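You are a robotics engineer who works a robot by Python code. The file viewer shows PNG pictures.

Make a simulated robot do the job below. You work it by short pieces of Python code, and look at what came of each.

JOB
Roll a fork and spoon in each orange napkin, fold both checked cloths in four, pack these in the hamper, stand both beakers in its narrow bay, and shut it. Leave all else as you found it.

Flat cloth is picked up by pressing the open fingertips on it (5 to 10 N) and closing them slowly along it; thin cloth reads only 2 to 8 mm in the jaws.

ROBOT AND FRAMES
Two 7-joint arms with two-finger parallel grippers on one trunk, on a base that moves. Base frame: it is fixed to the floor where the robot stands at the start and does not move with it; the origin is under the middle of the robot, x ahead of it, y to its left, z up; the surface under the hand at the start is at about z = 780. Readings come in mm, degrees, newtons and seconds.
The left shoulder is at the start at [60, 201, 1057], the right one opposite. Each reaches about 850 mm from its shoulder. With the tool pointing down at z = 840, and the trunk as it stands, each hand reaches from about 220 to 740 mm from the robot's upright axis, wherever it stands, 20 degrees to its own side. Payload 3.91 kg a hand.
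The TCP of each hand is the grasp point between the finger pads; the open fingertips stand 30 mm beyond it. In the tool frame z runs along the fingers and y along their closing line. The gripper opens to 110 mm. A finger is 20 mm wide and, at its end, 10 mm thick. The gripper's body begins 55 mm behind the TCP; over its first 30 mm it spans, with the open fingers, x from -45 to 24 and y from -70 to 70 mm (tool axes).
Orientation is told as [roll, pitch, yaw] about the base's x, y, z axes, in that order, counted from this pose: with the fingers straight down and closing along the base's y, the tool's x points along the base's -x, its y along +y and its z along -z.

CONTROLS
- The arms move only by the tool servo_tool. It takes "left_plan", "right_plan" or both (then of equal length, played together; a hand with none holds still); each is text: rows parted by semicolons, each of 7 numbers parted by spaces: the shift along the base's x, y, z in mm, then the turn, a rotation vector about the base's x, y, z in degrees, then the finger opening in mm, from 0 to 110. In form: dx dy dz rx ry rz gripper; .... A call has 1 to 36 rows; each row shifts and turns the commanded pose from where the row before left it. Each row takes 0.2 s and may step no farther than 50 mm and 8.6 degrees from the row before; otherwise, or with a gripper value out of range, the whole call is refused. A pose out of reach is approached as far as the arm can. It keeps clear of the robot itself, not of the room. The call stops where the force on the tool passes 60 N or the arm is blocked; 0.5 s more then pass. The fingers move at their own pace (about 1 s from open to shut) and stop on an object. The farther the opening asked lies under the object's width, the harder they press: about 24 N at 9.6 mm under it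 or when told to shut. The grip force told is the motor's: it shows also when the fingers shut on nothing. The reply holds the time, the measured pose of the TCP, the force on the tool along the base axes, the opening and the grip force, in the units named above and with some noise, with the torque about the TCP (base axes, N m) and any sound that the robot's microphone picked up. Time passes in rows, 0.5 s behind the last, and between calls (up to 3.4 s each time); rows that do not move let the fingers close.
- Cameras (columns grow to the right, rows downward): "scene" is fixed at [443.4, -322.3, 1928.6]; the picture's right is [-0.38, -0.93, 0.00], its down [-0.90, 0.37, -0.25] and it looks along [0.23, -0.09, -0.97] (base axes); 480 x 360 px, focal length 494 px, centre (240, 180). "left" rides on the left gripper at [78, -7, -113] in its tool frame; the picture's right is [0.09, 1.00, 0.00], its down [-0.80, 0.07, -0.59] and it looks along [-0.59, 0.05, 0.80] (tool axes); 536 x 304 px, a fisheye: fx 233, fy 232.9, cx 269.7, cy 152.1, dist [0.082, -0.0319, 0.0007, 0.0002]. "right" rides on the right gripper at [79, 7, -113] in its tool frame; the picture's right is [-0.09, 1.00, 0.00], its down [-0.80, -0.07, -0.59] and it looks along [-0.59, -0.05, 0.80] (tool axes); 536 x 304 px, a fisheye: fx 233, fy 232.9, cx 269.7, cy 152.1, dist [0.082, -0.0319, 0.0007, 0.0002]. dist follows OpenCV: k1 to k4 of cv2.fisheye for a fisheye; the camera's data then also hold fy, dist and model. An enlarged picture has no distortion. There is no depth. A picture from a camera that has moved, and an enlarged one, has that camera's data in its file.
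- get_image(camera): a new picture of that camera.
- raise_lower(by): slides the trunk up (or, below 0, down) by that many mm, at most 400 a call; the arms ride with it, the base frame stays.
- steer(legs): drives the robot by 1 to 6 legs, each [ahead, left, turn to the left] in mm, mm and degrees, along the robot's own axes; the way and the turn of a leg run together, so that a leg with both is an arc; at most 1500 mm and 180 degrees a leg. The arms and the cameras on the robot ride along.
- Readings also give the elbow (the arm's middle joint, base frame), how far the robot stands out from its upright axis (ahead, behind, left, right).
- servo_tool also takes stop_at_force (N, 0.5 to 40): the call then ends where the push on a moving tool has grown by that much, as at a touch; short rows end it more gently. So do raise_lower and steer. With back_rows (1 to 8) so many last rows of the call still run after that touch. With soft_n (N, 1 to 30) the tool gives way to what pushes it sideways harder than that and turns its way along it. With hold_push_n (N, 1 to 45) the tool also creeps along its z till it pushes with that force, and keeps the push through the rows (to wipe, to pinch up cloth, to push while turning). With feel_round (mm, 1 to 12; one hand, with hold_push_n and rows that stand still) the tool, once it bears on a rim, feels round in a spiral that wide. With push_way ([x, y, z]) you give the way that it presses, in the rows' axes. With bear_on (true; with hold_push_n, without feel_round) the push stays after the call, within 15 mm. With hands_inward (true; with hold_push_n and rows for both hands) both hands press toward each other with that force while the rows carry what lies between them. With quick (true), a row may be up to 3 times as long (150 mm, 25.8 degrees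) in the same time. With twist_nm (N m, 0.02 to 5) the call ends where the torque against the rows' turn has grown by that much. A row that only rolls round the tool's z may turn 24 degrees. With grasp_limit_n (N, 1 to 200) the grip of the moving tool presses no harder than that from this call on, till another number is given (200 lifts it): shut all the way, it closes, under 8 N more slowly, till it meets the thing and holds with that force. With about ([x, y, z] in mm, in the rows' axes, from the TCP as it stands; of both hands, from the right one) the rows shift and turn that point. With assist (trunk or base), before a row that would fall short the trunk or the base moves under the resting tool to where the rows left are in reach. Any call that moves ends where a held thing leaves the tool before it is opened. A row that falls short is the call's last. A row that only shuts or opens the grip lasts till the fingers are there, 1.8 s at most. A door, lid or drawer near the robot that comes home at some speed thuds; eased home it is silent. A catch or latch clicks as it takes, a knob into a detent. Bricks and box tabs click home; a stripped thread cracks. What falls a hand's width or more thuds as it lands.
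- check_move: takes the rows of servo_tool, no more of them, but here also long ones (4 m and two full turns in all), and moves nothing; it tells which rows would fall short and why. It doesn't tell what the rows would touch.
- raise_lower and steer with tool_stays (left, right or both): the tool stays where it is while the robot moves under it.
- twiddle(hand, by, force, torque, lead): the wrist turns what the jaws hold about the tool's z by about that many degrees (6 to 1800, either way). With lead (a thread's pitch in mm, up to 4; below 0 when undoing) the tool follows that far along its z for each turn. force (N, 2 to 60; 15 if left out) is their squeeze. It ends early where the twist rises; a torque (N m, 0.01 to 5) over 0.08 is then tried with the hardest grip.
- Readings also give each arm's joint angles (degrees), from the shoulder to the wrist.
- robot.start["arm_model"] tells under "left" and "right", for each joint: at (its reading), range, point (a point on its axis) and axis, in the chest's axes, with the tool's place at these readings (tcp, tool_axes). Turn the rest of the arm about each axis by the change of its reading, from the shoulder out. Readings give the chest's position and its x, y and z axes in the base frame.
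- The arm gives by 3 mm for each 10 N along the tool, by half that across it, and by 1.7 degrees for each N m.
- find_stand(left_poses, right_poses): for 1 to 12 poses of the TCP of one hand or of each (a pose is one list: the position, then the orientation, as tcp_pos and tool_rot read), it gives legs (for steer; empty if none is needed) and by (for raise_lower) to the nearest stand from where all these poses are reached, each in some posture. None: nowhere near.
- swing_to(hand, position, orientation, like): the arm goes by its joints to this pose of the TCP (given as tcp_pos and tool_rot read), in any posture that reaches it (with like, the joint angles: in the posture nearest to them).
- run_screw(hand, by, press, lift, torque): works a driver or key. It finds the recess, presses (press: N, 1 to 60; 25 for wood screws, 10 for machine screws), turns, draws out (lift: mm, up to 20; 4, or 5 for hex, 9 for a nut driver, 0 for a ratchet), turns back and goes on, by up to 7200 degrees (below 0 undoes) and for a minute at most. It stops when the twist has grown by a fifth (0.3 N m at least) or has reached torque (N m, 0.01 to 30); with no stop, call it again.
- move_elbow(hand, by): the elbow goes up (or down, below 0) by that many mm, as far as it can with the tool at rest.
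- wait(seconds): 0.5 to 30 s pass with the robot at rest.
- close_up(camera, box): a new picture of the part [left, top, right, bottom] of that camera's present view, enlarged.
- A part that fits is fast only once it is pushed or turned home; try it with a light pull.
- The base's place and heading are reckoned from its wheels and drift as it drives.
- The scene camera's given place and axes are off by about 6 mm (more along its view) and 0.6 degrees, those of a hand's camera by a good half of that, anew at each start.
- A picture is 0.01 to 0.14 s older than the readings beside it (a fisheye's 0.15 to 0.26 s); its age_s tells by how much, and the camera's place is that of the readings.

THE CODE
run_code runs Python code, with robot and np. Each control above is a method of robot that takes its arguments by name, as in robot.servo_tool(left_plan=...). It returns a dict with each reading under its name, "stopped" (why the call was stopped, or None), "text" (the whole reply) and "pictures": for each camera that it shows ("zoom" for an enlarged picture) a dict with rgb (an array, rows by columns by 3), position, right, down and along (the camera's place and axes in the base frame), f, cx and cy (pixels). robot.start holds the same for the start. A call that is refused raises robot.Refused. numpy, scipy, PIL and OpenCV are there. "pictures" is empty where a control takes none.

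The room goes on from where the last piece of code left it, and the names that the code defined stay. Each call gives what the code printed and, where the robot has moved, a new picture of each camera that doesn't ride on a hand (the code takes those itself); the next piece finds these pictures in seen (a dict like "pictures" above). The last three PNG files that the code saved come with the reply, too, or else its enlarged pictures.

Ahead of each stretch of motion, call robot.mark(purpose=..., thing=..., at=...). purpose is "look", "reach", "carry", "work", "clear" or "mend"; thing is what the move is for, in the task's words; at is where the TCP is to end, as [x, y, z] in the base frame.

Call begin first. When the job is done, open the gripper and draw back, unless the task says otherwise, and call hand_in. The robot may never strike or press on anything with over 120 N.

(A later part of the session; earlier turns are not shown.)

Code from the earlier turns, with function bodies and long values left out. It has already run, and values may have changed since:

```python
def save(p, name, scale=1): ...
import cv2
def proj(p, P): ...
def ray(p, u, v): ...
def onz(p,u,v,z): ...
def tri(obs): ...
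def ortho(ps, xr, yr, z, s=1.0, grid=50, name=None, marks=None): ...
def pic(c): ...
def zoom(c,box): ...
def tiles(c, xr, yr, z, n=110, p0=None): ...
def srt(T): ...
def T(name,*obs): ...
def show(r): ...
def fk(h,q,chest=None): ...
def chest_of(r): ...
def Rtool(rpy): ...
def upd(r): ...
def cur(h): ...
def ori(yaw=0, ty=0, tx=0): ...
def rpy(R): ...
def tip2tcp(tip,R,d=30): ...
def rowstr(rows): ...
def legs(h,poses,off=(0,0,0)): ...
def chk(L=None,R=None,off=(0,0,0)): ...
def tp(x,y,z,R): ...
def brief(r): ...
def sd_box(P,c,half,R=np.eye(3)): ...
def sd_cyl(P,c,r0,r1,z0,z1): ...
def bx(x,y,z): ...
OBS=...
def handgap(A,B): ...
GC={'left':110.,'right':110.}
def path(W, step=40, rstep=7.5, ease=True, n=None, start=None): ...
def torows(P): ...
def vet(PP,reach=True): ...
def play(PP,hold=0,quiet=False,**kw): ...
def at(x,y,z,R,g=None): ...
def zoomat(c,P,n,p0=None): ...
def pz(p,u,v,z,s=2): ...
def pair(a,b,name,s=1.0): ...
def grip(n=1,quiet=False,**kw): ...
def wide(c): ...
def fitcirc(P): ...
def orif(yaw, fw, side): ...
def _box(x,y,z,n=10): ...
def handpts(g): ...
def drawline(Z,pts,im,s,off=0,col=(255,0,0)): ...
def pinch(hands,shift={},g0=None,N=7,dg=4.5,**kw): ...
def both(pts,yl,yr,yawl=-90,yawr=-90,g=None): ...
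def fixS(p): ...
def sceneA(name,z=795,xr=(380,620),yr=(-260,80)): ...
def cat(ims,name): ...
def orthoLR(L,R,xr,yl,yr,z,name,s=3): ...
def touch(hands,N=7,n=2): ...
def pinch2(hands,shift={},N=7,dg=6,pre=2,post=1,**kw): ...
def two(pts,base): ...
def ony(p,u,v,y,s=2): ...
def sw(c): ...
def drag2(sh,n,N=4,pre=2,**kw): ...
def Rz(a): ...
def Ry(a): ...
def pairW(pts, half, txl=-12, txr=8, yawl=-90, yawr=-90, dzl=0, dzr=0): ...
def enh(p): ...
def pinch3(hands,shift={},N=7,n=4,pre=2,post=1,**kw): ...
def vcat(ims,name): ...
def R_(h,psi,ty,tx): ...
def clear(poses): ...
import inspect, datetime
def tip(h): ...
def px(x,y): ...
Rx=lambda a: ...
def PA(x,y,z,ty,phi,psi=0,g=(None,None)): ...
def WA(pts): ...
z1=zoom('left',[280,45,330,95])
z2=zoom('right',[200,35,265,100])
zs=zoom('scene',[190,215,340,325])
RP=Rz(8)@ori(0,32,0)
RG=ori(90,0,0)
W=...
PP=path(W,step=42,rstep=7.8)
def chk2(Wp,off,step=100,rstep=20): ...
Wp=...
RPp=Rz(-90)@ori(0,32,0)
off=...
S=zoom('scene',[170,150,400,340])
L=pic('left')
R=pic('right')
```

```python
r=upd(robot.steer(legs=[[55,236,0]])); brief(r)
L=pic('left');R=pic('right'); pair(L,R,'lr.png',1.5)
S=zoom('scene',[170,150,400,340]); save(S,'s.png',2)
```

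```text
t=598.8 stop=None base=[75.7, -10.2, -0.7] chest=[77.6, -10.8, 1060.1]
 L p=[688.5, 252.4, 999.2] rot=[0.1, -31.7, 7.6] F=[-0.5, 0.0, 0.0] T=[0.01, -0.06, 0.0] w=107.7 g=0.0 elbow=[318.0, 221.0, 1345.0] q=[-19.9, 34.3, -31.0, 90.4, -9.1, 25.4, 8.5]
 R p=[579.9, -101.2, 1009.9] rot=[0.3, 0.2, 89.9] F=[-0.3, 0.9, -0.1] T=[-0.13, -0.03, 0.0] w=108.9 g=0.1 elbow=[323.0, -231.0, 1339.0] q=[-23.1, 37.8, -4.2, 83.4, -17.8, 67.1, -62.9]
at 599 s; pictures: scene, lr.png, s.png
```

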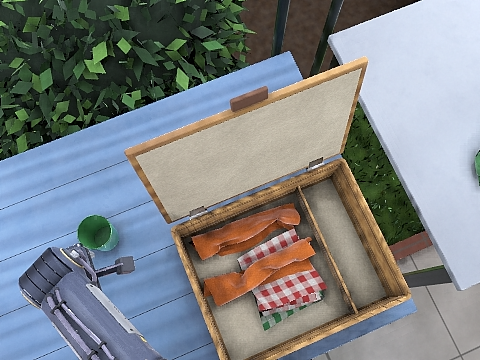

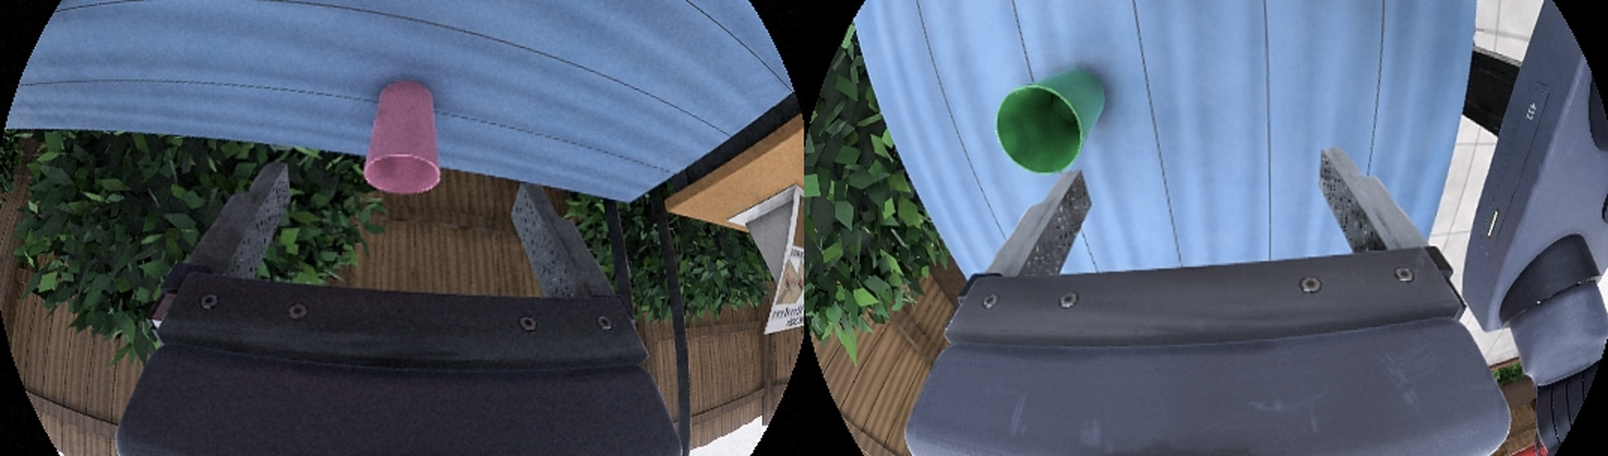

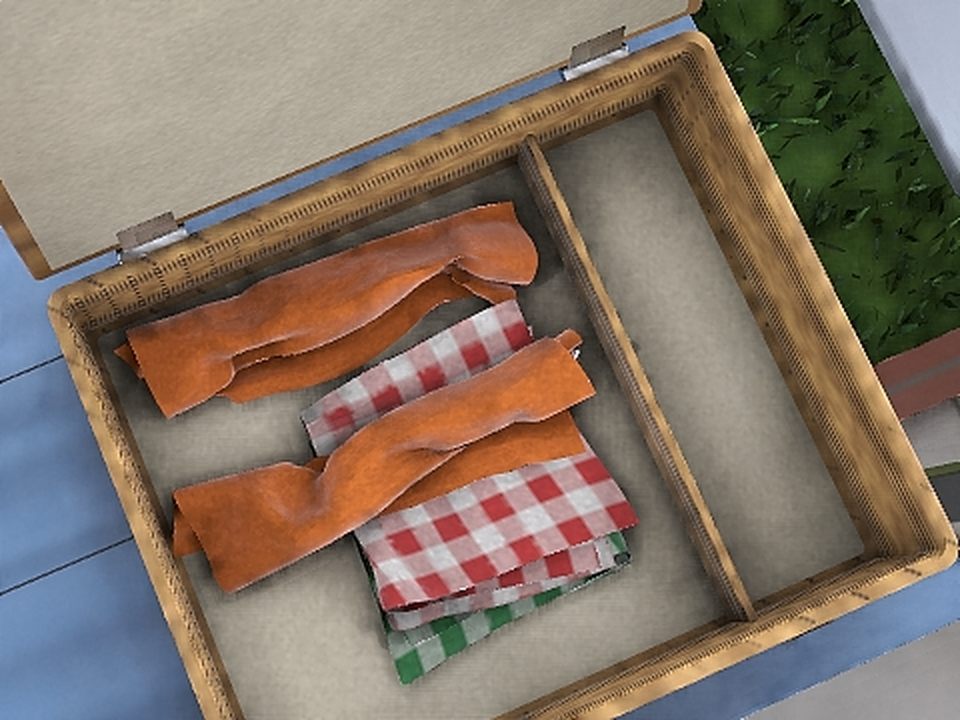

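```python
from scipy.optimize import least_squares
def maskc(p,col):
    a=p['rgb'].astype(float)
    m=((a[...,1]>a[...,2]*1.08)&(a[...,1]>a[...,0]*1.25)) if col=='g' else ((a[...,0]>a[...,2]*1.0)&(a[...,0]>a[...,1]*1.12)&(a[...,2]>a[...,1]*0.98))
    m=cv2.morphologyEx(m.astype(np.uint8),cv2.MORPH_OPEN,np.ones((5,5),np.uint8)); m=cv2.morphologyEx(m,cv2.MORPH_CLOSE,np.ones((9,9),np.uint8))
    cs,_=cv2.findContours(m,cv2.RETR_EXTERNAL,cv2.CHAIN_APPROX_NONE); c=max(cs,key=cv2.contourArea)[:,0,:].astype(float)+0.5
    return c[::6]
def conehull(p,q,z0=780):
    th=np.linspace(0,2*np.pi,90,endpoint=False); cx,cy,rt,rb,h=q
    P=np.vstack([np.c_[cx+rt*np.cos(th),cy+rt*np.sin(th),np.full(90,z0+h)],np.c_[cx+rb*np.cos(th),cy+rb*np.sin(th),np.full(90,z0)]])
    return cv2.convexHull(proj(p,P).astype(np.float32))
def fitcone(views,q0,free=(0,1,2,3,4),z0=780):
    q0=np.array(q0,float); free=list(free)
    def res(v):
        q=q0.copy(); q[free]=v; o=[]
        for p,c in views:
            H=conehull(p,q,z0); o+= [cv2.pointPolygonTest(H,(float(x),float(y)),True) for x,y in c]
        return np.array(o)
    s=least_squares(res,q0[free],loss='soft_l1',f_scale=1.5,diff_step=None,x_scale=1.0,jac=lambda v: np.array([(res(v+d)-res(v-d))/0.2 for d in np.eye(len(v))*0.1]).T)
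    q=q0.copy(); q[free]=s.x; return q,np.median(np.abs(res(s.x)))
def drawc(p,q,c=None,z0=780):
    im=np.ascontiguousarray(p['rgb']).copy(); cv2.polylines(im,[np.round(conehull(p,q,z0)-0.5).astype(np.int32)],True,(255,255,0),1)
    if c is not None:
        for x,y in c: cv2.circle(im,(int(x),int(y)),1,(255,0,0),-1)
    return dict(p,rgb=im)
zp=zoom('left',[222,45,314,137]); zg=zoom('right',[118,35,210,127])
cp,cg=maskc(zp,'p'),maskc(zg,'g')
qp,e1=fitcone([(zp,cp)],[852,274,37,27,102]); qg,e2=fitcone([(zg,cg)],[707,-106,37,27,102])
print(qp,e1,qg,e2)
pair(drawc(zp,qp,cp),drawc(zg,qg,cg),'z.png',1.4)
```

```text
[855.8 280.9  36.7  27.6 101.2] 0.6012932270607064 [ 697.3 -112.    33.4    2.8  124.2] 0.7243044713450996
at 599 s; pictures: z.png
```

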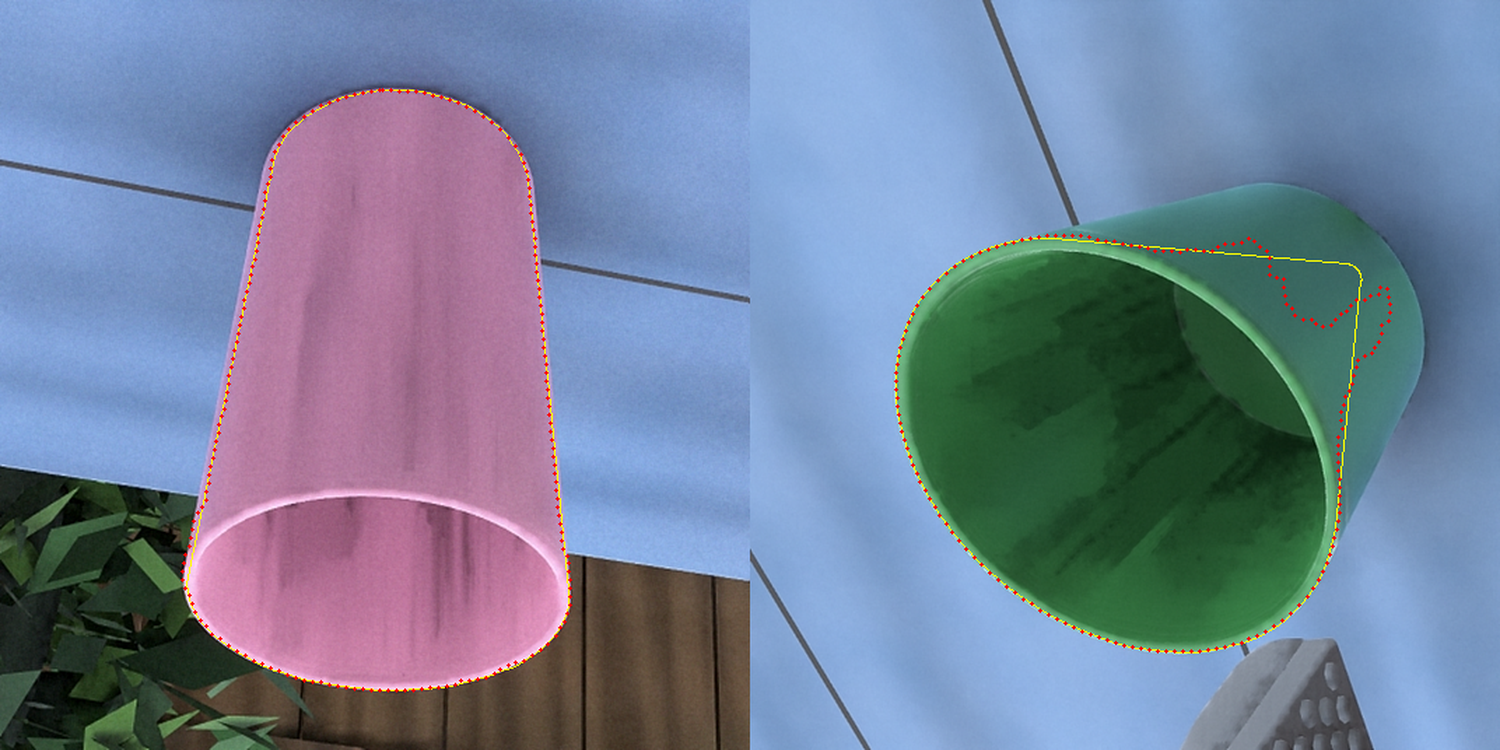

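```python
def maskc(p,col):
    a=cv2.GaussianBlur(p['rgb'],(0,0),1.0).astype(float)
    m=((a[...,1]>a[...,2]*0.90)&(a[...,1]>a[...,0]*1.2)) if col=='g' else ((a[...,0]>a[...,2]*0.88)&(a[...,0]>a[...,1]*1.05)&(a[...,2]>a[...,1]*0.98))
    m=cv2.morphologyEx(m.astype(np.uint8),cv2.MORPH_OPEN,np.ones((5,5),np.uint8)); m=cv2.morphologyEx(m,cv2.MORPH_CLOSE,np.ones((9,9),np.uint8))
    cs,_=cv2.findContours(m,cv2.RETR_EXTERNAL,cv2.CHAIN_APPROX_NONE); c=max(cs,key=cv2.contourArea)[:,0,:].astype(float)+0.5
    return c[::6]
cp,cg=maskc(zp,'p'),maskc(zg,'g')
qp,e1=fitcone([(zp,cp)],[852,274,37,27,102]); qg,e2=fitcone([(zg,cg)],[707,-106,37,27,102])
print(qp,e1,qg,e2)
pair(drawc(zp,qp,cp),drawc(zg,qg,cg),'z.png',1.4)
```

```text
[856.7 280.8  37.3  28.7 100.7] 0.32237363879640807 [ 710.9 -104.8   37.2   27.7  100.7] 0.4545076163386714
at 599 s; pictures: z.png
```

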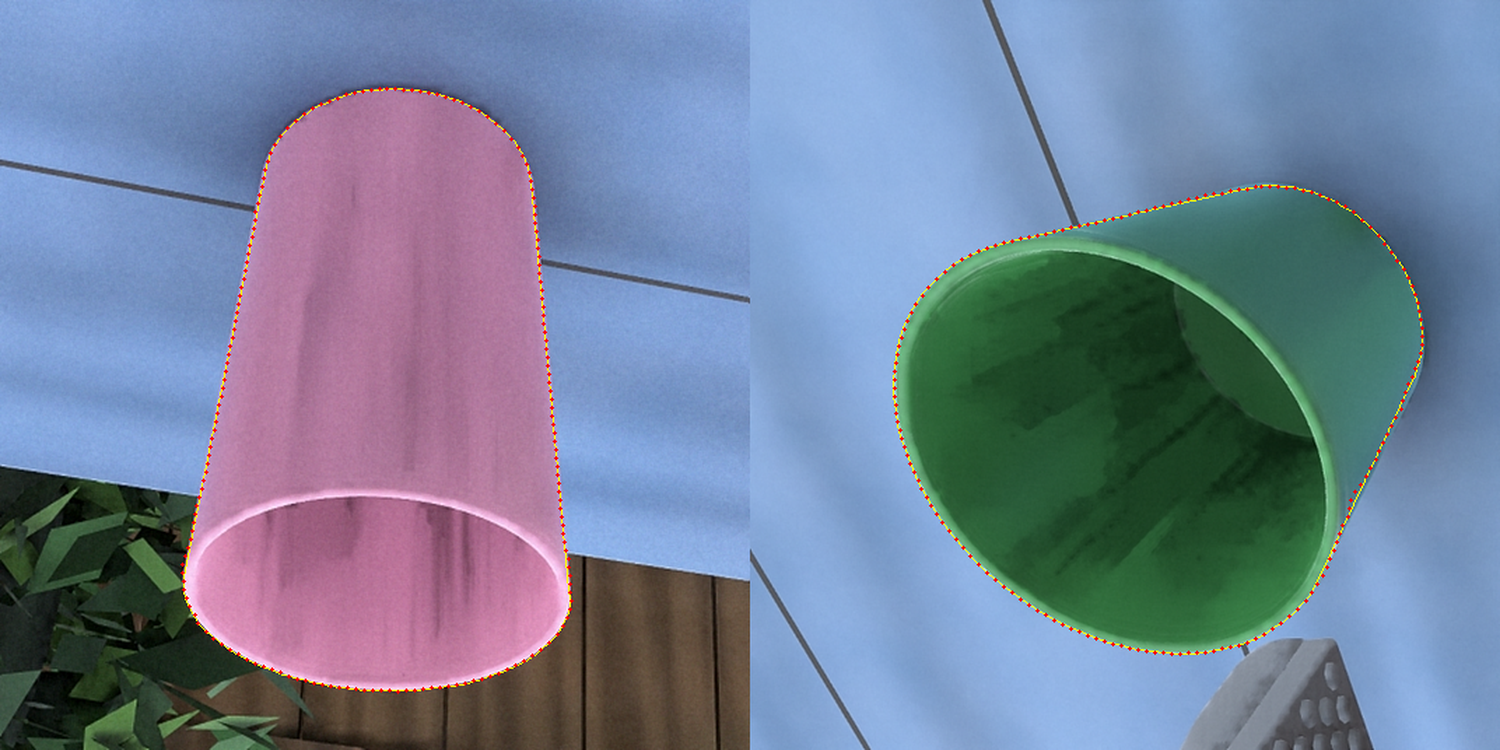

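```python
GP=np.array([856.3,280.8,876.]); GG=np.array([706.5,-101.5,875.])
W={'left':[(GP-95*RP[:,2]+np.array([-8,-1,0]),RP,110),(GP-40*RP[:,2],RP,104),(GP,RP,100)],
   'right':[(GG+np.array([-22,0,95]),RG,110),(GG+np.array([0,0,45]),RG,104),(GG,RG,100)]}
PP=path(W,step=30,rstep=7); vet(PP)
robot.mark(purpose='reach',thing='both beakers',at=GP.tolist())
r=play(PP,hold=1)
zp=zoom('left',[180,10,360,190]); zg=zoom('right',[175,10,355,190])
pair(drawc(zp,qp),drawc(zg,qg),'z.png',1.4)
```

```text
left 9 rows; clearance {'pink': (7, 9)}
right 9 rows; clearance {'green': (8, 9)}
hand gap 216
every row is in reach
t=602.0 stop=None base=[75.7, -10.2, -0.7] chest=[78.5, -10.9, 1060.1]
 L p=[855.9, 280.0, 876.3] rot=[0.0, -31.9, 8.2] F=[-0.6, -0.1, 0.0] T=[0.03, -0.08, 0.0] w=100.5 g=0.1 elbow=[456.0, 230.0, 1166.0] q=[1.2, 70.2, -20.2, 39.3, -2.3, 36.8, 2.4]
 R p=[707.0, -102.2, 875.0] rot=[-0.2, 0.2, 89.9] F=[-0.4, 0.5, 0.3] T=[-0.09, -0.04, 0.0] w=100.8 g=0.0 elbow=[434.0, -196.0, 1211.0] q=[-13.5, 66.7, -3.8, 53.0, -18.0, 65.4, -70.6]
  >> left joints allow a turn about the tool's z of: [190.0, -190.0] | right joints allow a turn about the tool's z of: [270.0, -110.0]
at 602 s; pictures: scene, z.png
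```

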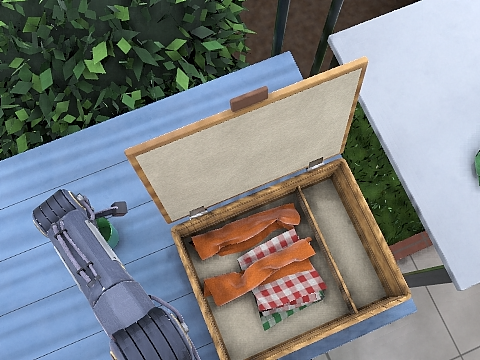

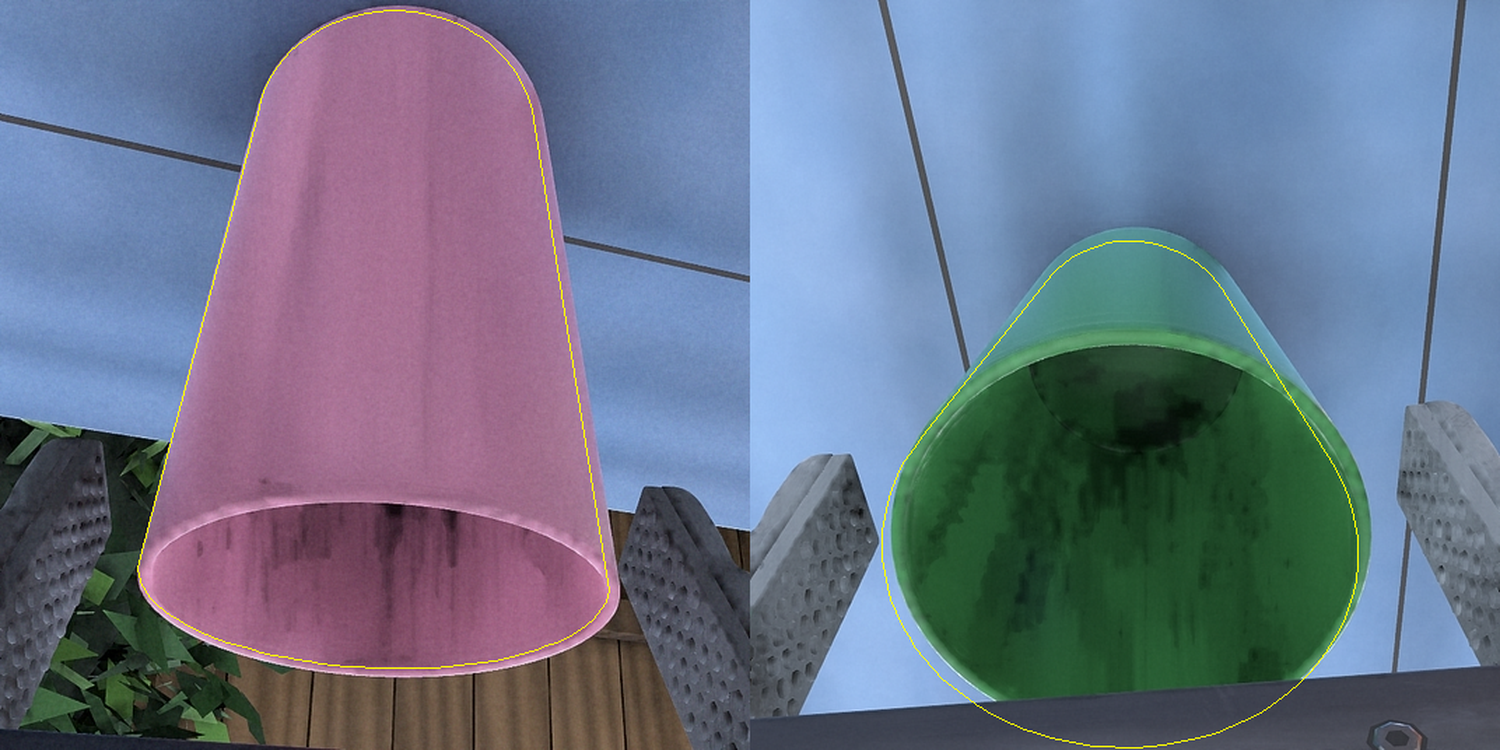

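```python
cp,cg=maskc(zp,'p'),maskc(zg,'g'); cg=cg[cg[:,1]<470]
qp2,e1=fitcone([(zp,cp)],qp,free=(0,1,4)); qg2,e2=fitcone([(zg,cg)],[710,-106,37.2,28.6,100.7],free=(0,1))
print(qp2,e1,qg2,e2)
# camera bias from where the fingertips show
for h,z,pts in (('left',zp,[(101,442),(645,488)]),('right',zg,[(845-750,455),(1407-750,405)])):
    p,R,w=cur(h)
    print(h,[np.round(proj(z,p+R@np.array([10,s*w/2,30.]))*1.4) for s in (-1,1)],pts)
```

```text
[855.  281.3  37.3  28.7 103. ] 0.584674056812492 [ 709.2 -106.8   37.2   28.6  100.7] 1.1597066742766962
left [array([102., 417.]), array([640., 460.])] [(101, 442), (645, 488)]
right [array([128., 461.]), array([665., 417.])] [(95, 455), (657, 405)]
at 602 s; pictures: none, as the robot has not moved
```

```python
r=upd(robot.servo_tool(left_plan=rowstr([[-1,0.8,0,0,0,0,0]]+[[0]*7]*3),right_plan=rowstr([[-0.8,-2.5,0,0,0,0,0]]+[[0]*7]*3),grasp_limit_n=7)); GC.update(left=0,right=0); brief(r)
zp=zoom('left',[180,10,360,190]); zg=zoom('right',[175,10,355,190]); pair(zp,zg,'z.png',1.2)
```

```text
t=603.7 stop=None base=[75.7, -10.2, -0.7] chest=[78.4, -11.0, 1060.1]
 L p=[855.1, 280.4, 876.6] rot=[0.0, -32.1, 8.2] F=[-1.0, -0.3, 0.3] T=[0.02, -0.09, 0.02] w=79.5 g=0.0 elbow=[456.0, 231.0, 1167.0] q=[1.1, 69.9, -20.2, 40.0, -2.3, 36.2, 2.4]
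 R p=[705.5, -105.6, 875.0] rot=[0.0, -0.1, 90.0] F=[-0.9, 1.0, 0.6] T=[-0.16, -0.1, 0.0] w=79.8 g=0.2 elbow=[434.0, -199.0, 1212.0] q=[-13.1, 66.2, -3.7, 53.7, -17.9, 65.1, -71.0]
  >> left joints allow a turn about the tool's z of: [190.0, -190.0] | right joints allow a turn about the tool's z of: [270.0, -110.0]
at 604 s; pictures: scene, z.png
```

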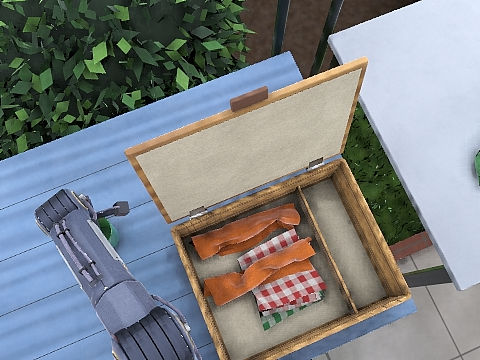

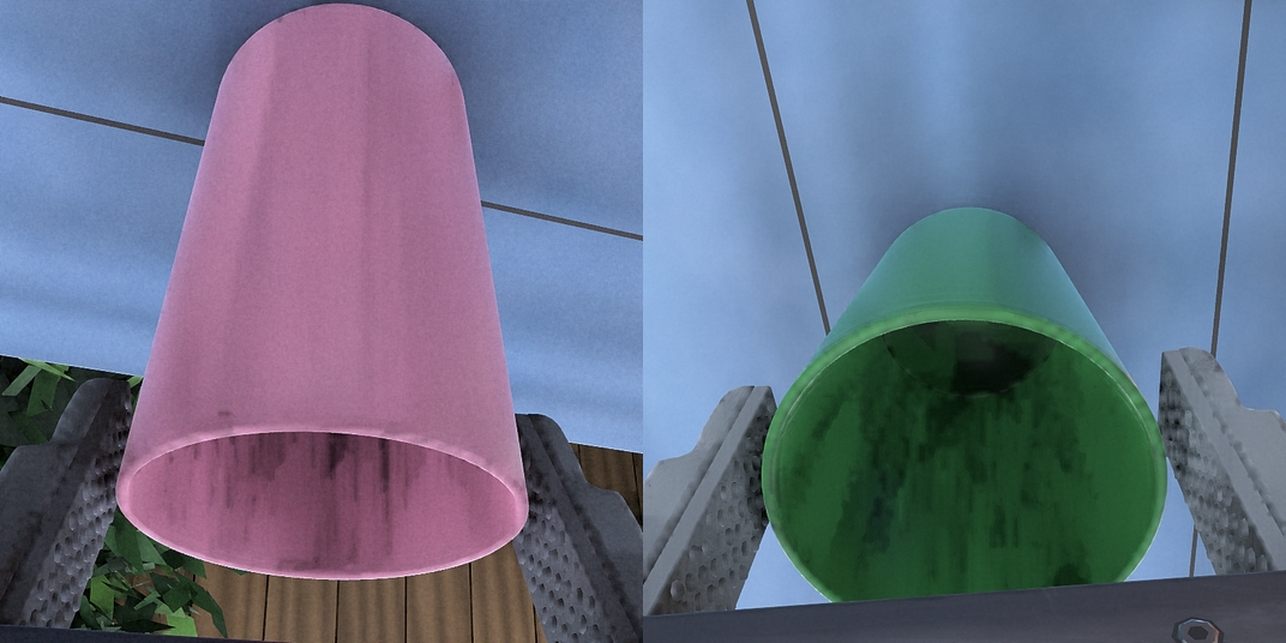

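```python
r=grip(3,left=0,right=0,grasp_limit_n=7)
zp=zoom('left',[180,10,360,190]); zg=zoom('right',[175,10,355,190]); pair(zp,zg,'z.png',1.2)
```

```text
t=605.0 stop=None base=[75.7, -10.2, -0.7] chest=[78.5, -10.8, 1060.1]
 L p=[855.1, 280.3, 876.5] rot=[0.0, -32.0, 8.3] F=[-0.6, 0.1, 0.2] T=[0.02, -0.09, 0.0] w=73.2 g=6.2 elbow=[456.0, 231.0, 1167.0] q=[1.1, 70.0, -20.2, 39.8, -2.3, 36.4, 2.4]
 R p=[705.7, -105.0, 875.2] rot=[0.2, 0.1, 90.0] F=[-0.4, 0.8, -0.1] T=[-0.13, -0.04, 0.0] w=72.3 g=6.4 elbow=[434.0, -198.0, 1211.0] q=[-13.2, 66.5, -3.7, 53.2, -17.9, 65.7, -71.0]
  >> left joints allow a turn about the tool's z of: [190.0, -190.0] | right joints allow a turn about the tool's z of: [270.0, -110.0]
at 605 s; pictures: scene, z.png
```

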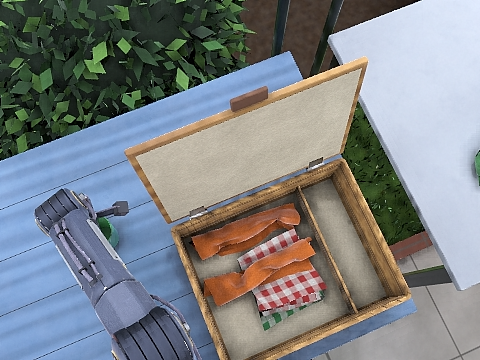

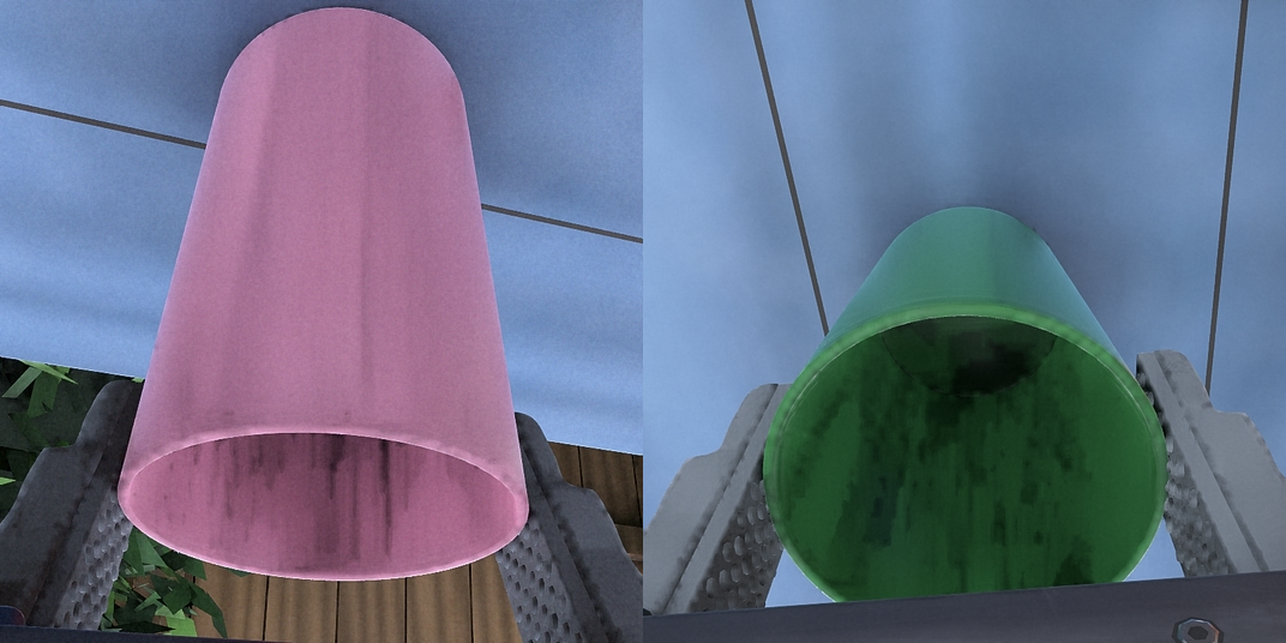

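```python
zt=fixS(zoom('scene',[222,78,282,123])); zc=fixS(zoom('scene',[335,48,385,86])); zh=fixS(zoom('scene',[295,140,365,192]))
save(zt,'t.png',2); save(zc,'c.png',2); save(zh,'h.png',2); print(zt['rgb'].shape,zt['position'])
```

```text
(360, 480, 3) [ 443.4 -322.3 1928.6]
at 605 s; pictures: t.png, c.png, h.png
```

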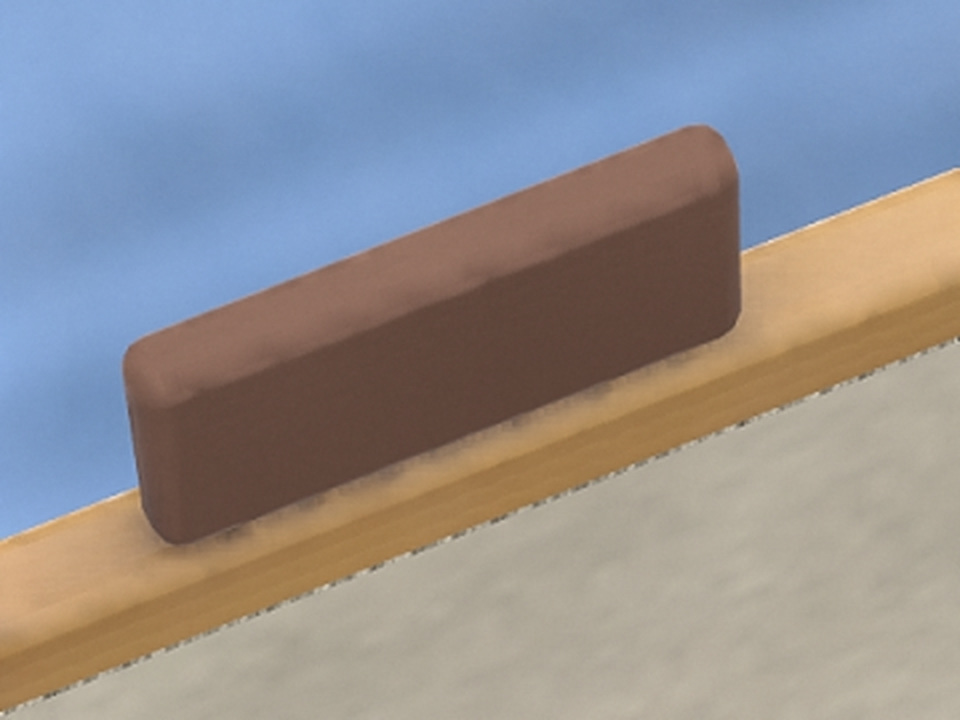

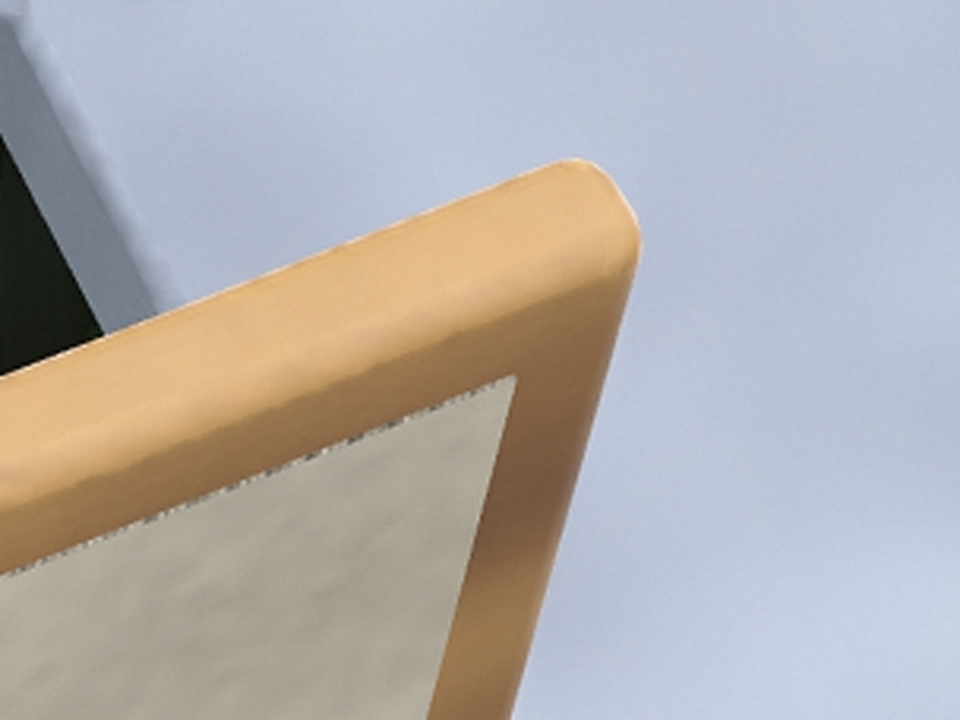

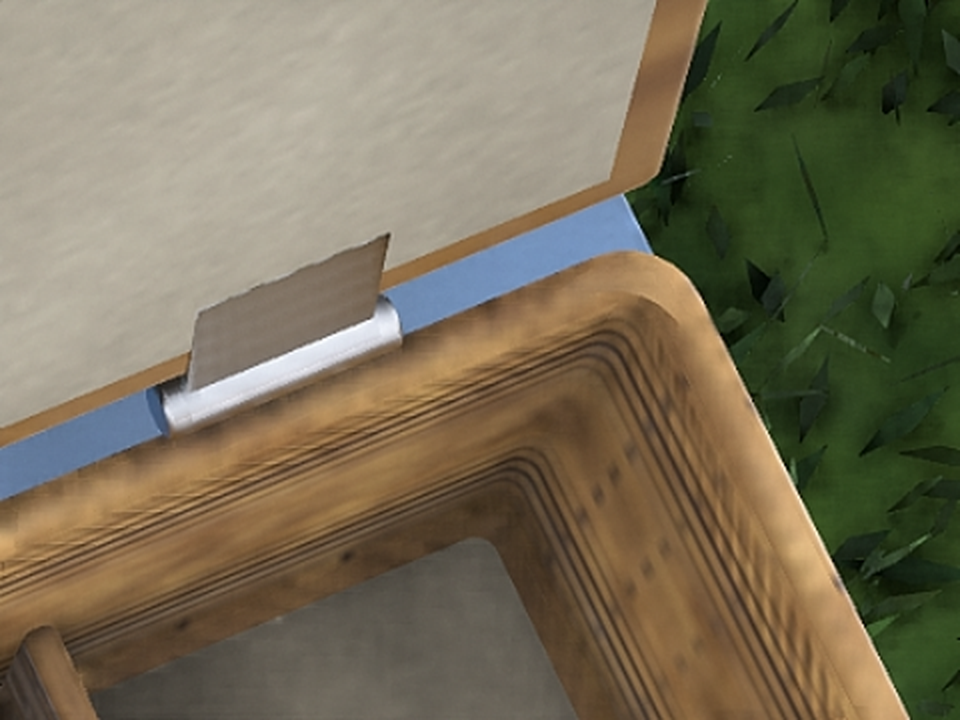

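```python
def rayd(p,u,v):
    d=ray(p,u,v); d=d[1] if isinstance(d,tuple) else d
    return np.array(p['position'],float),d/np.linalg.norm(d)
def onplane(p,u,v,n,c):
    o,d=rayd(p,u,v); n=np.array(n,float); return o+d*(np.dot(n,np.array(c)-o)/np.dot(n,d))
print('rim right outer',onz(zh,835/2,570/2,908),'rim far outer',onz(zh,470/2,308/2,908), 'hinge',onz(zh,285/2,365/2,913))
zl_=fixS(zoom('scene',[112,135,162,173])); zb_=fixS(zoom('scene',[155,200,215,245])); pair(zl_,zb_,'z.png',2)
for yy in (-656,-658,-660):
    A=onplane(zc,632/2,262/2,[0,1,0],[0,yy,0]); B=onplane(zh,657/2,178/2,[0,1,0],[0,yy,0]); C=onplane(zc,590/2,158/2,[0,1,0],[0,yy,0])
    print(yy,'top inner',A.round(1),'bottom inner',B.round(1),'len',np.linalg.norm(A-B).round(1),'ang',np.degrees(np.arctan2(A[2]-B[2],-(A[0]-B[0]))).round(1),'top outer',C.round(1))
```

```text
rim right outer [ 595.5 -658.2  908. ] rim far outer [ 655.9 -623.8  908. ] hinge [ 657.5 -591.7  913. ]
-656 top inner [ 715.4 -656.  1227. ] bottom inner [ 661.2 -656.   921.1] len 310.7 ang 100.0 top outer [ 724.4 -656.  1229.2]
-658 top inner [ 717.  -658.  1222.8] bottom inner [ 662.5 -658.   915.1] len 312.5 ang 100.0 top outer [ 726.1 -658.  1225. ]
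-660 top inner [ 718.6 -660.  1218.6] bottom inner [ 663.8 -660.   909. ] len 314.4 ang 100.0 top outer [ 727.8 -660.  1220.8]
at 605 s; pictures: z.png
```

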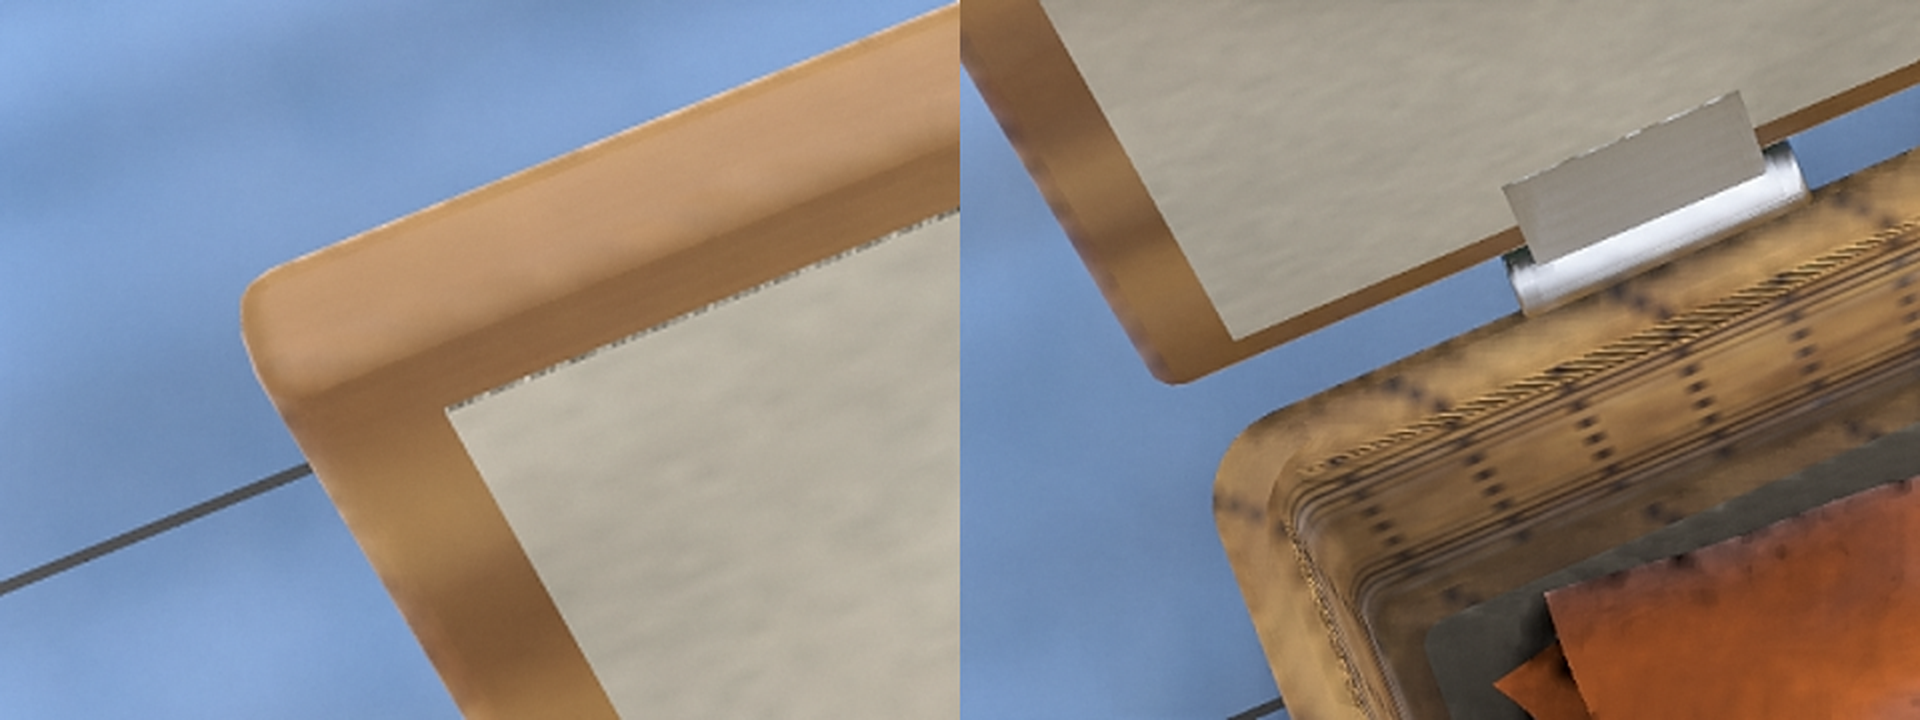

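```python
u_=np.array([np.sin(np.radians(10)),0,np.cos(np.radians(10))]); n_=np.array([np.cos(np.radians(10)),0,-np.sin(np.radians(10))])
A=np.array([717,-658,1222.8]); top=A+3*u_
b1=onplane(zt,178/2,545/2,u_,top); b2=onplane(zt,735/2,330/2,u_,top); print('tab base',b1.round(1),b2.round(1),(b1-A)@n_,(b2-A)@n_)
for nm,(x,y) in dict(tl=(165,405),tr=(725,192),farl=(135,345),farr=(705,126),L=(123,365),R=(739,180)).items():
    P=onplane(zt,x/2,y/2,n_,b1); Q=onplane(zt,x/2,y/2,u_,top+24*u_); print(nm,P.round(1),round((P-top)@u_,1),'|',Q.round(1),round((Q-A)@n_,1))
```

```text
tab base [ 718.4 -428.3 1225.6] [ 718.5 -486.3 1225.6] 0.8563149431509037 0.9717497374651415
tl [ 722.5 -429.  1249.1] 23.9 | [ 722.5 -428.9 1249.3] 0.8
tr [ 722.5 -485.5 1249. ] 23.7 | [ 722.4 -485.4 1249.3] 0.7
farl [ 724.5 -426.9 1260.2] 35.2 | [ 729.6 -428.8 1248. ] 8.1
farr [ 724.5 -483.6 1260.5] 35.5 | [ 729.8 -486.7 1248. ] 8.2
L [ 724.1 -425.5 1257.9] 32.8 | [ 728.1 -427.  1248.3] 6.5
R [ 722.7 -486.9 1250. ] 24.8 | [ 723.  -487.1 1249.2] 1.4
at 605 s; pictures: none, as the robot has not moved
```

```python
HX,HZ,TY=651.,910.,-463.
def tabpt(al,rad=336,nn=5.5,H=None):
    hx,hz,ty=H or (HX,HZ,TY); a=np.radians(al)
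    return np.array([hx-rad*np.cos(a)+nn*np.sin(a),ty,hz+rad*np.sin(a)+nn*np.cos(a)])
def lidW(th0=50,th1=0,als=(100,85,70,55,40,25,12,0),g=None,H=None):
    out=[]
    for al in als:
        th=th1+(th0-th1)*al/100; R=ori(0,th,0); out.append((tabpt(al,H=H)-21*R[:,2],R,g))
    return out
b0=np.array([75.7,-10.2,0])
for bx_,by_ in ((15,-300),(15,-360),(-25,-300),(-25,-360),(15,-420)):
    off=np.array([bx_,by_,0])-b0
    lw=lidW(g=0); park=(np.array([bx_+420,by_+200,1080.]),RPp,0)
    Wp={'right':[([548,-560,1040],RG,0),([548,-606,885],RG,0),([548,-606,1040],RG,0),(lw[0][0]-90*lw[0][1][:,2],lw[0][1],0)]+lw,'left':[park]*(4+len(lw))}
    print(bx_,by_,'R:',chk2(Wp,off,step=80,rstep=15))
    Wp={'left':[park,([425,-606,1035],RPp,0),([425,-606,885],RPp,0)],'right':[([548,-606,1040],RG,0),([520,-740,1130],RG,0),([520,-740,1130],RG,0)]}
    print('    L:',chk2(Wp,off))
```

```text
15 -300 R: every row is in reach
    L: every row is in reach
15 -360 R: every row is in reach
    L: every row is in reach
-25 -300 R: every row is in reach
    L: every row is in reach
-25 -360 R: every row is in reach
    L: every row is in reach
15 -420 R: every row is in reach
    L: every row is in reach
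at 605 s; pictures: scene
```

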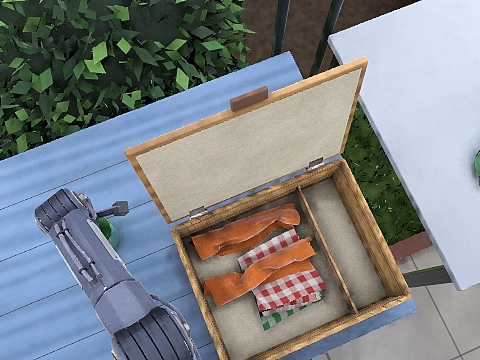

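```python
pl,Rl,_=cur('left'); pr,Rr,_=cur('right'); ZP0,ZG0=pl[2],pr[2]
W={'left':[(pl+[-3,0,30],RP,0),([790,255,975],Rz(-15)@ori(0,32,0),0),([670,185,1030],Rz(-55)@ori(0,32,0),0),([556,110,1040],RPp,0)],
   'right':[(pr+[-2,0,30],RG,0),([675,-118,975],RG,0),([620,-165,1028],RG,0),([575,-215,1037],RG,0)]}
PP=path(W,step=32,rstep=7.5); OBS.pop('green',None); OBS.pop('pink',None); vet(PP)
robot.mark(purpose='carry',thing='both beakers',at=[548,-606,885])
r=play(PP,hold=1)
zp=zoom('left',[180,0,360,180]); zg=zoom('right',[175,10,355,190]); pair(zp,zg,'z.png',1.2)
```

```text
left 16 rows; clearance {}
right 16 rows; clearance {'lid': (-9, 14)}
hand gap 249
every row is in reach
t=609.2 stop=None base=[75.7, -10.2, -0.7] chest=[77.3, -11.1, 1060.1]
 L p=[555.9, 110.1, 1039.9] rot=[0.1, -31.9, -90.3] F=[-0.6, -0.2, -0.6] T=[0.03, -0.07, 0.05] w=73.2 g=5.8 elbow=[285.0, 328.0, 1331.0] q=[15.1, 26.5, 24.3, 93.8, 1.3, 59.9, -83.5]
 R p=[574.6, -215.6, 1037.3] rot=[-0.4, -0.1, 90.0] F=[-0.2, 0.9, -0.2] T=[-0.13, -0.02, 0.0] w=72.3 g=6.7 elbow=[287.0, -288.0, 1351.0] q=[-11.4, 28.0, -4.1, 86.2, -19.2, 69.3, -75.7]
  >> left joints allow a turn about the tool's z of: [140.0, -300.0] | right joints allow a turn about the tool's z of: [310.0, -110.0]
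at 609 s; pictures: scene, z.png
```

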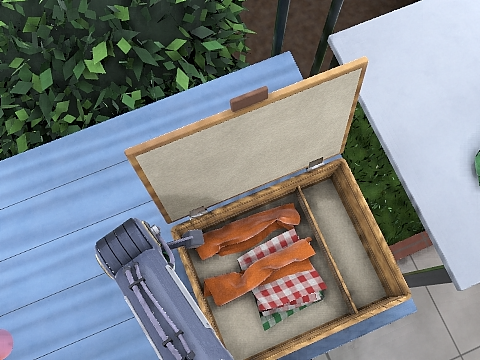

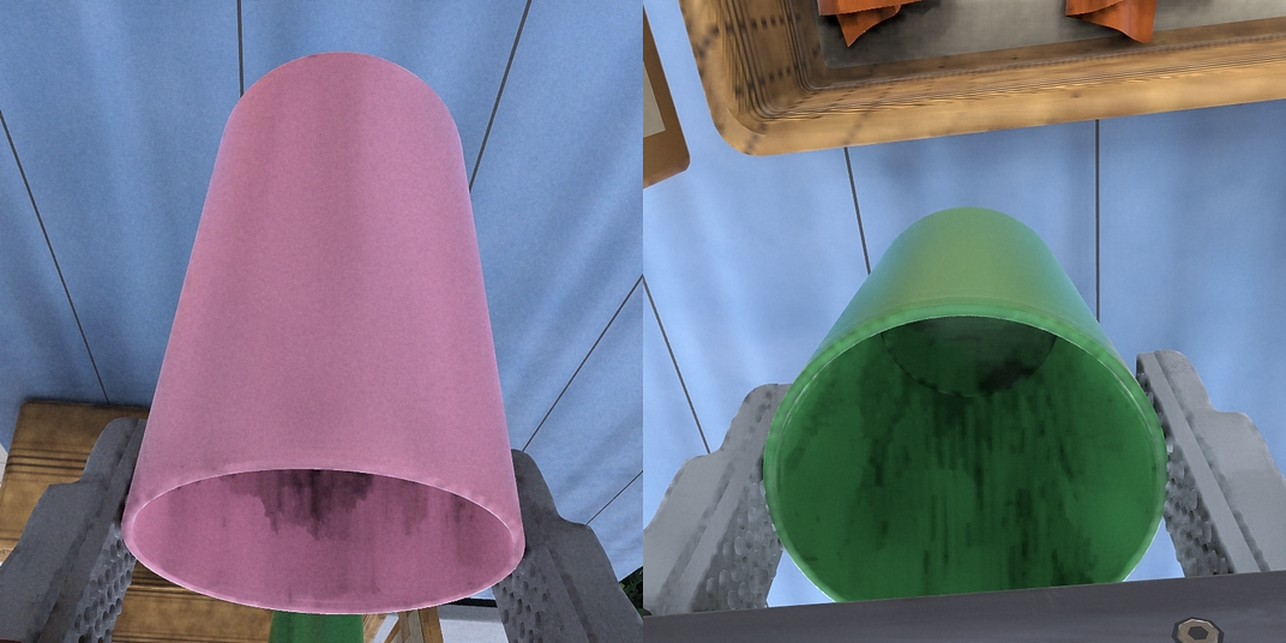

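```python
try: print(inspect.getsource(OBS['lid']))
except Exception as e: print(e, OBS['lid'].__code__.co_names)
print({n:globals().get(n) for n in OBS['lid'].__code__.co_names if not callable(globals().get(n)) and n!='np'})
zt2=fixS(zoom('scene',[222,78,282,123])); pair(zt,zt2,'z.png',1.2)
zh2=fixS(zoom('scene',[295,140,365,192])); pair(zh,zh2,'h.png',1.2)
```

```text
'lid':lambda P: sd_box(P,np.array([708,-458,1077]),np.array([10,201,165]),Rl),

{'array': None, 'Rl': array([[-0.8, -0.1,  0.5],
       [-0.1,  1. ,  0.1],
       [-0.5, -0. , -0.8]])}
at 609 s; pictures: z.png, h.png
```

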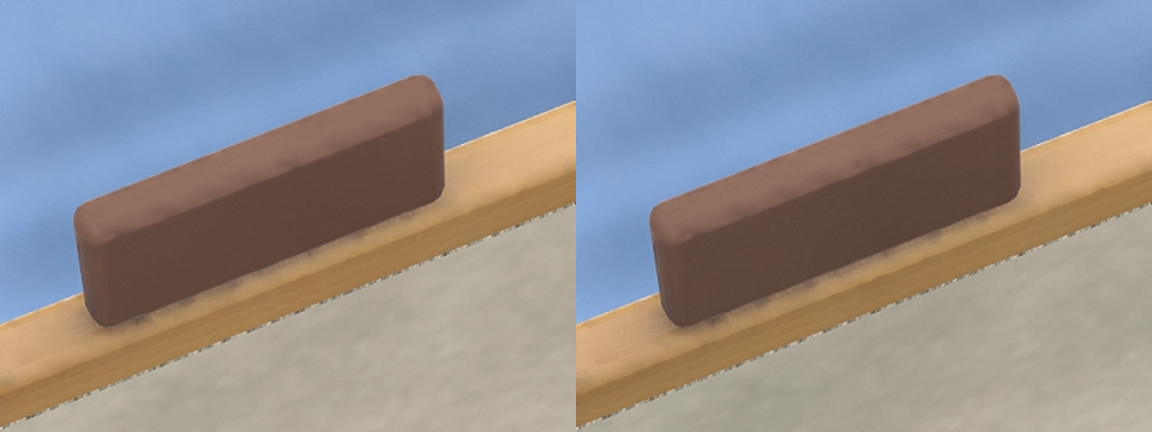

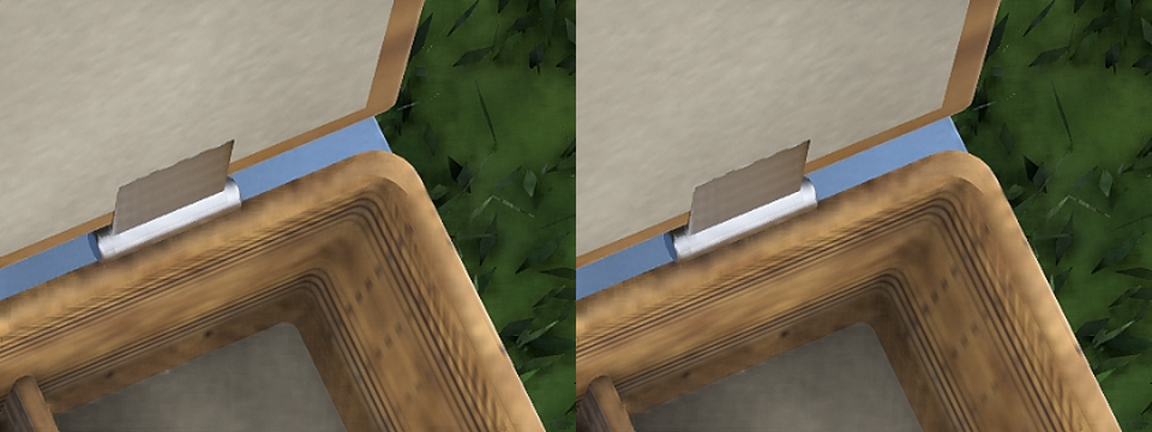

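```python
OBS['lid']=(lambda Q: (lambda P: sd_box(P,np.array([700,-457,1068]),np.array([7,201,162]),Q)))(Ry(10))
print('last path',clear(PP['right']), OBS['lid'](np.array([[723+4.5,-457,1226.],[717+4.5-20,-457,1223]])))
p,Rr_,_=cur('right'); sweep=[(p+t*np.array([-86,-310,0]),Rr_,73) for t in np.linspace(0,1,12)]; cl=clear(sweep); print('drive',cl)
if all(v[0]>15 for v in cl.values()):
    r=upd(robot.steer(legs=[[-80,-308,0]])); brief(r)
    L=pic('left');R=pic('right'); wr=wide('right'); pair(L,R,'lr.png',1.5)
    ortho([R,wr],(300,700),(-720,-460),908,2.5,grid=20,name='oR.png')
```

```text
last path {'lid': (29, 8)} [-1.6 18.4]
drive {}
t=611.5 stop=None base=[-10.8, -335.0, -1.1] chest=[-7.3, -329.0, 1060.1]
 L p=[472.3, -209.3, 1038.9] rot=[-0.1, -32.1, -90.3] F=[-0.1, -0.2, -0.4] T=[0.03, -0.01, 0.01] w=73.2 g=6.1 elbow=[203.0, 9.0, 1330.0] q=[15.2, 26.7, 24.2, 93.7, 1.4, 60.0, -83.6]
 R p=[489.6, -534.9, 1037.1] rot=[-0.3, -0.1, 89.8] F=[-0.4, 0.8, -0.2] T=[-0.12, -0.06, 0.0] w=72.3 g=6.2 elbow=[201.1, -608.0, 1351.1] q=[-11.4, 28.1, -4.0, 86.1, -19.1, 69.3, -75.7]
at 611 s; pictures: scene, lr.png, oR.png
```

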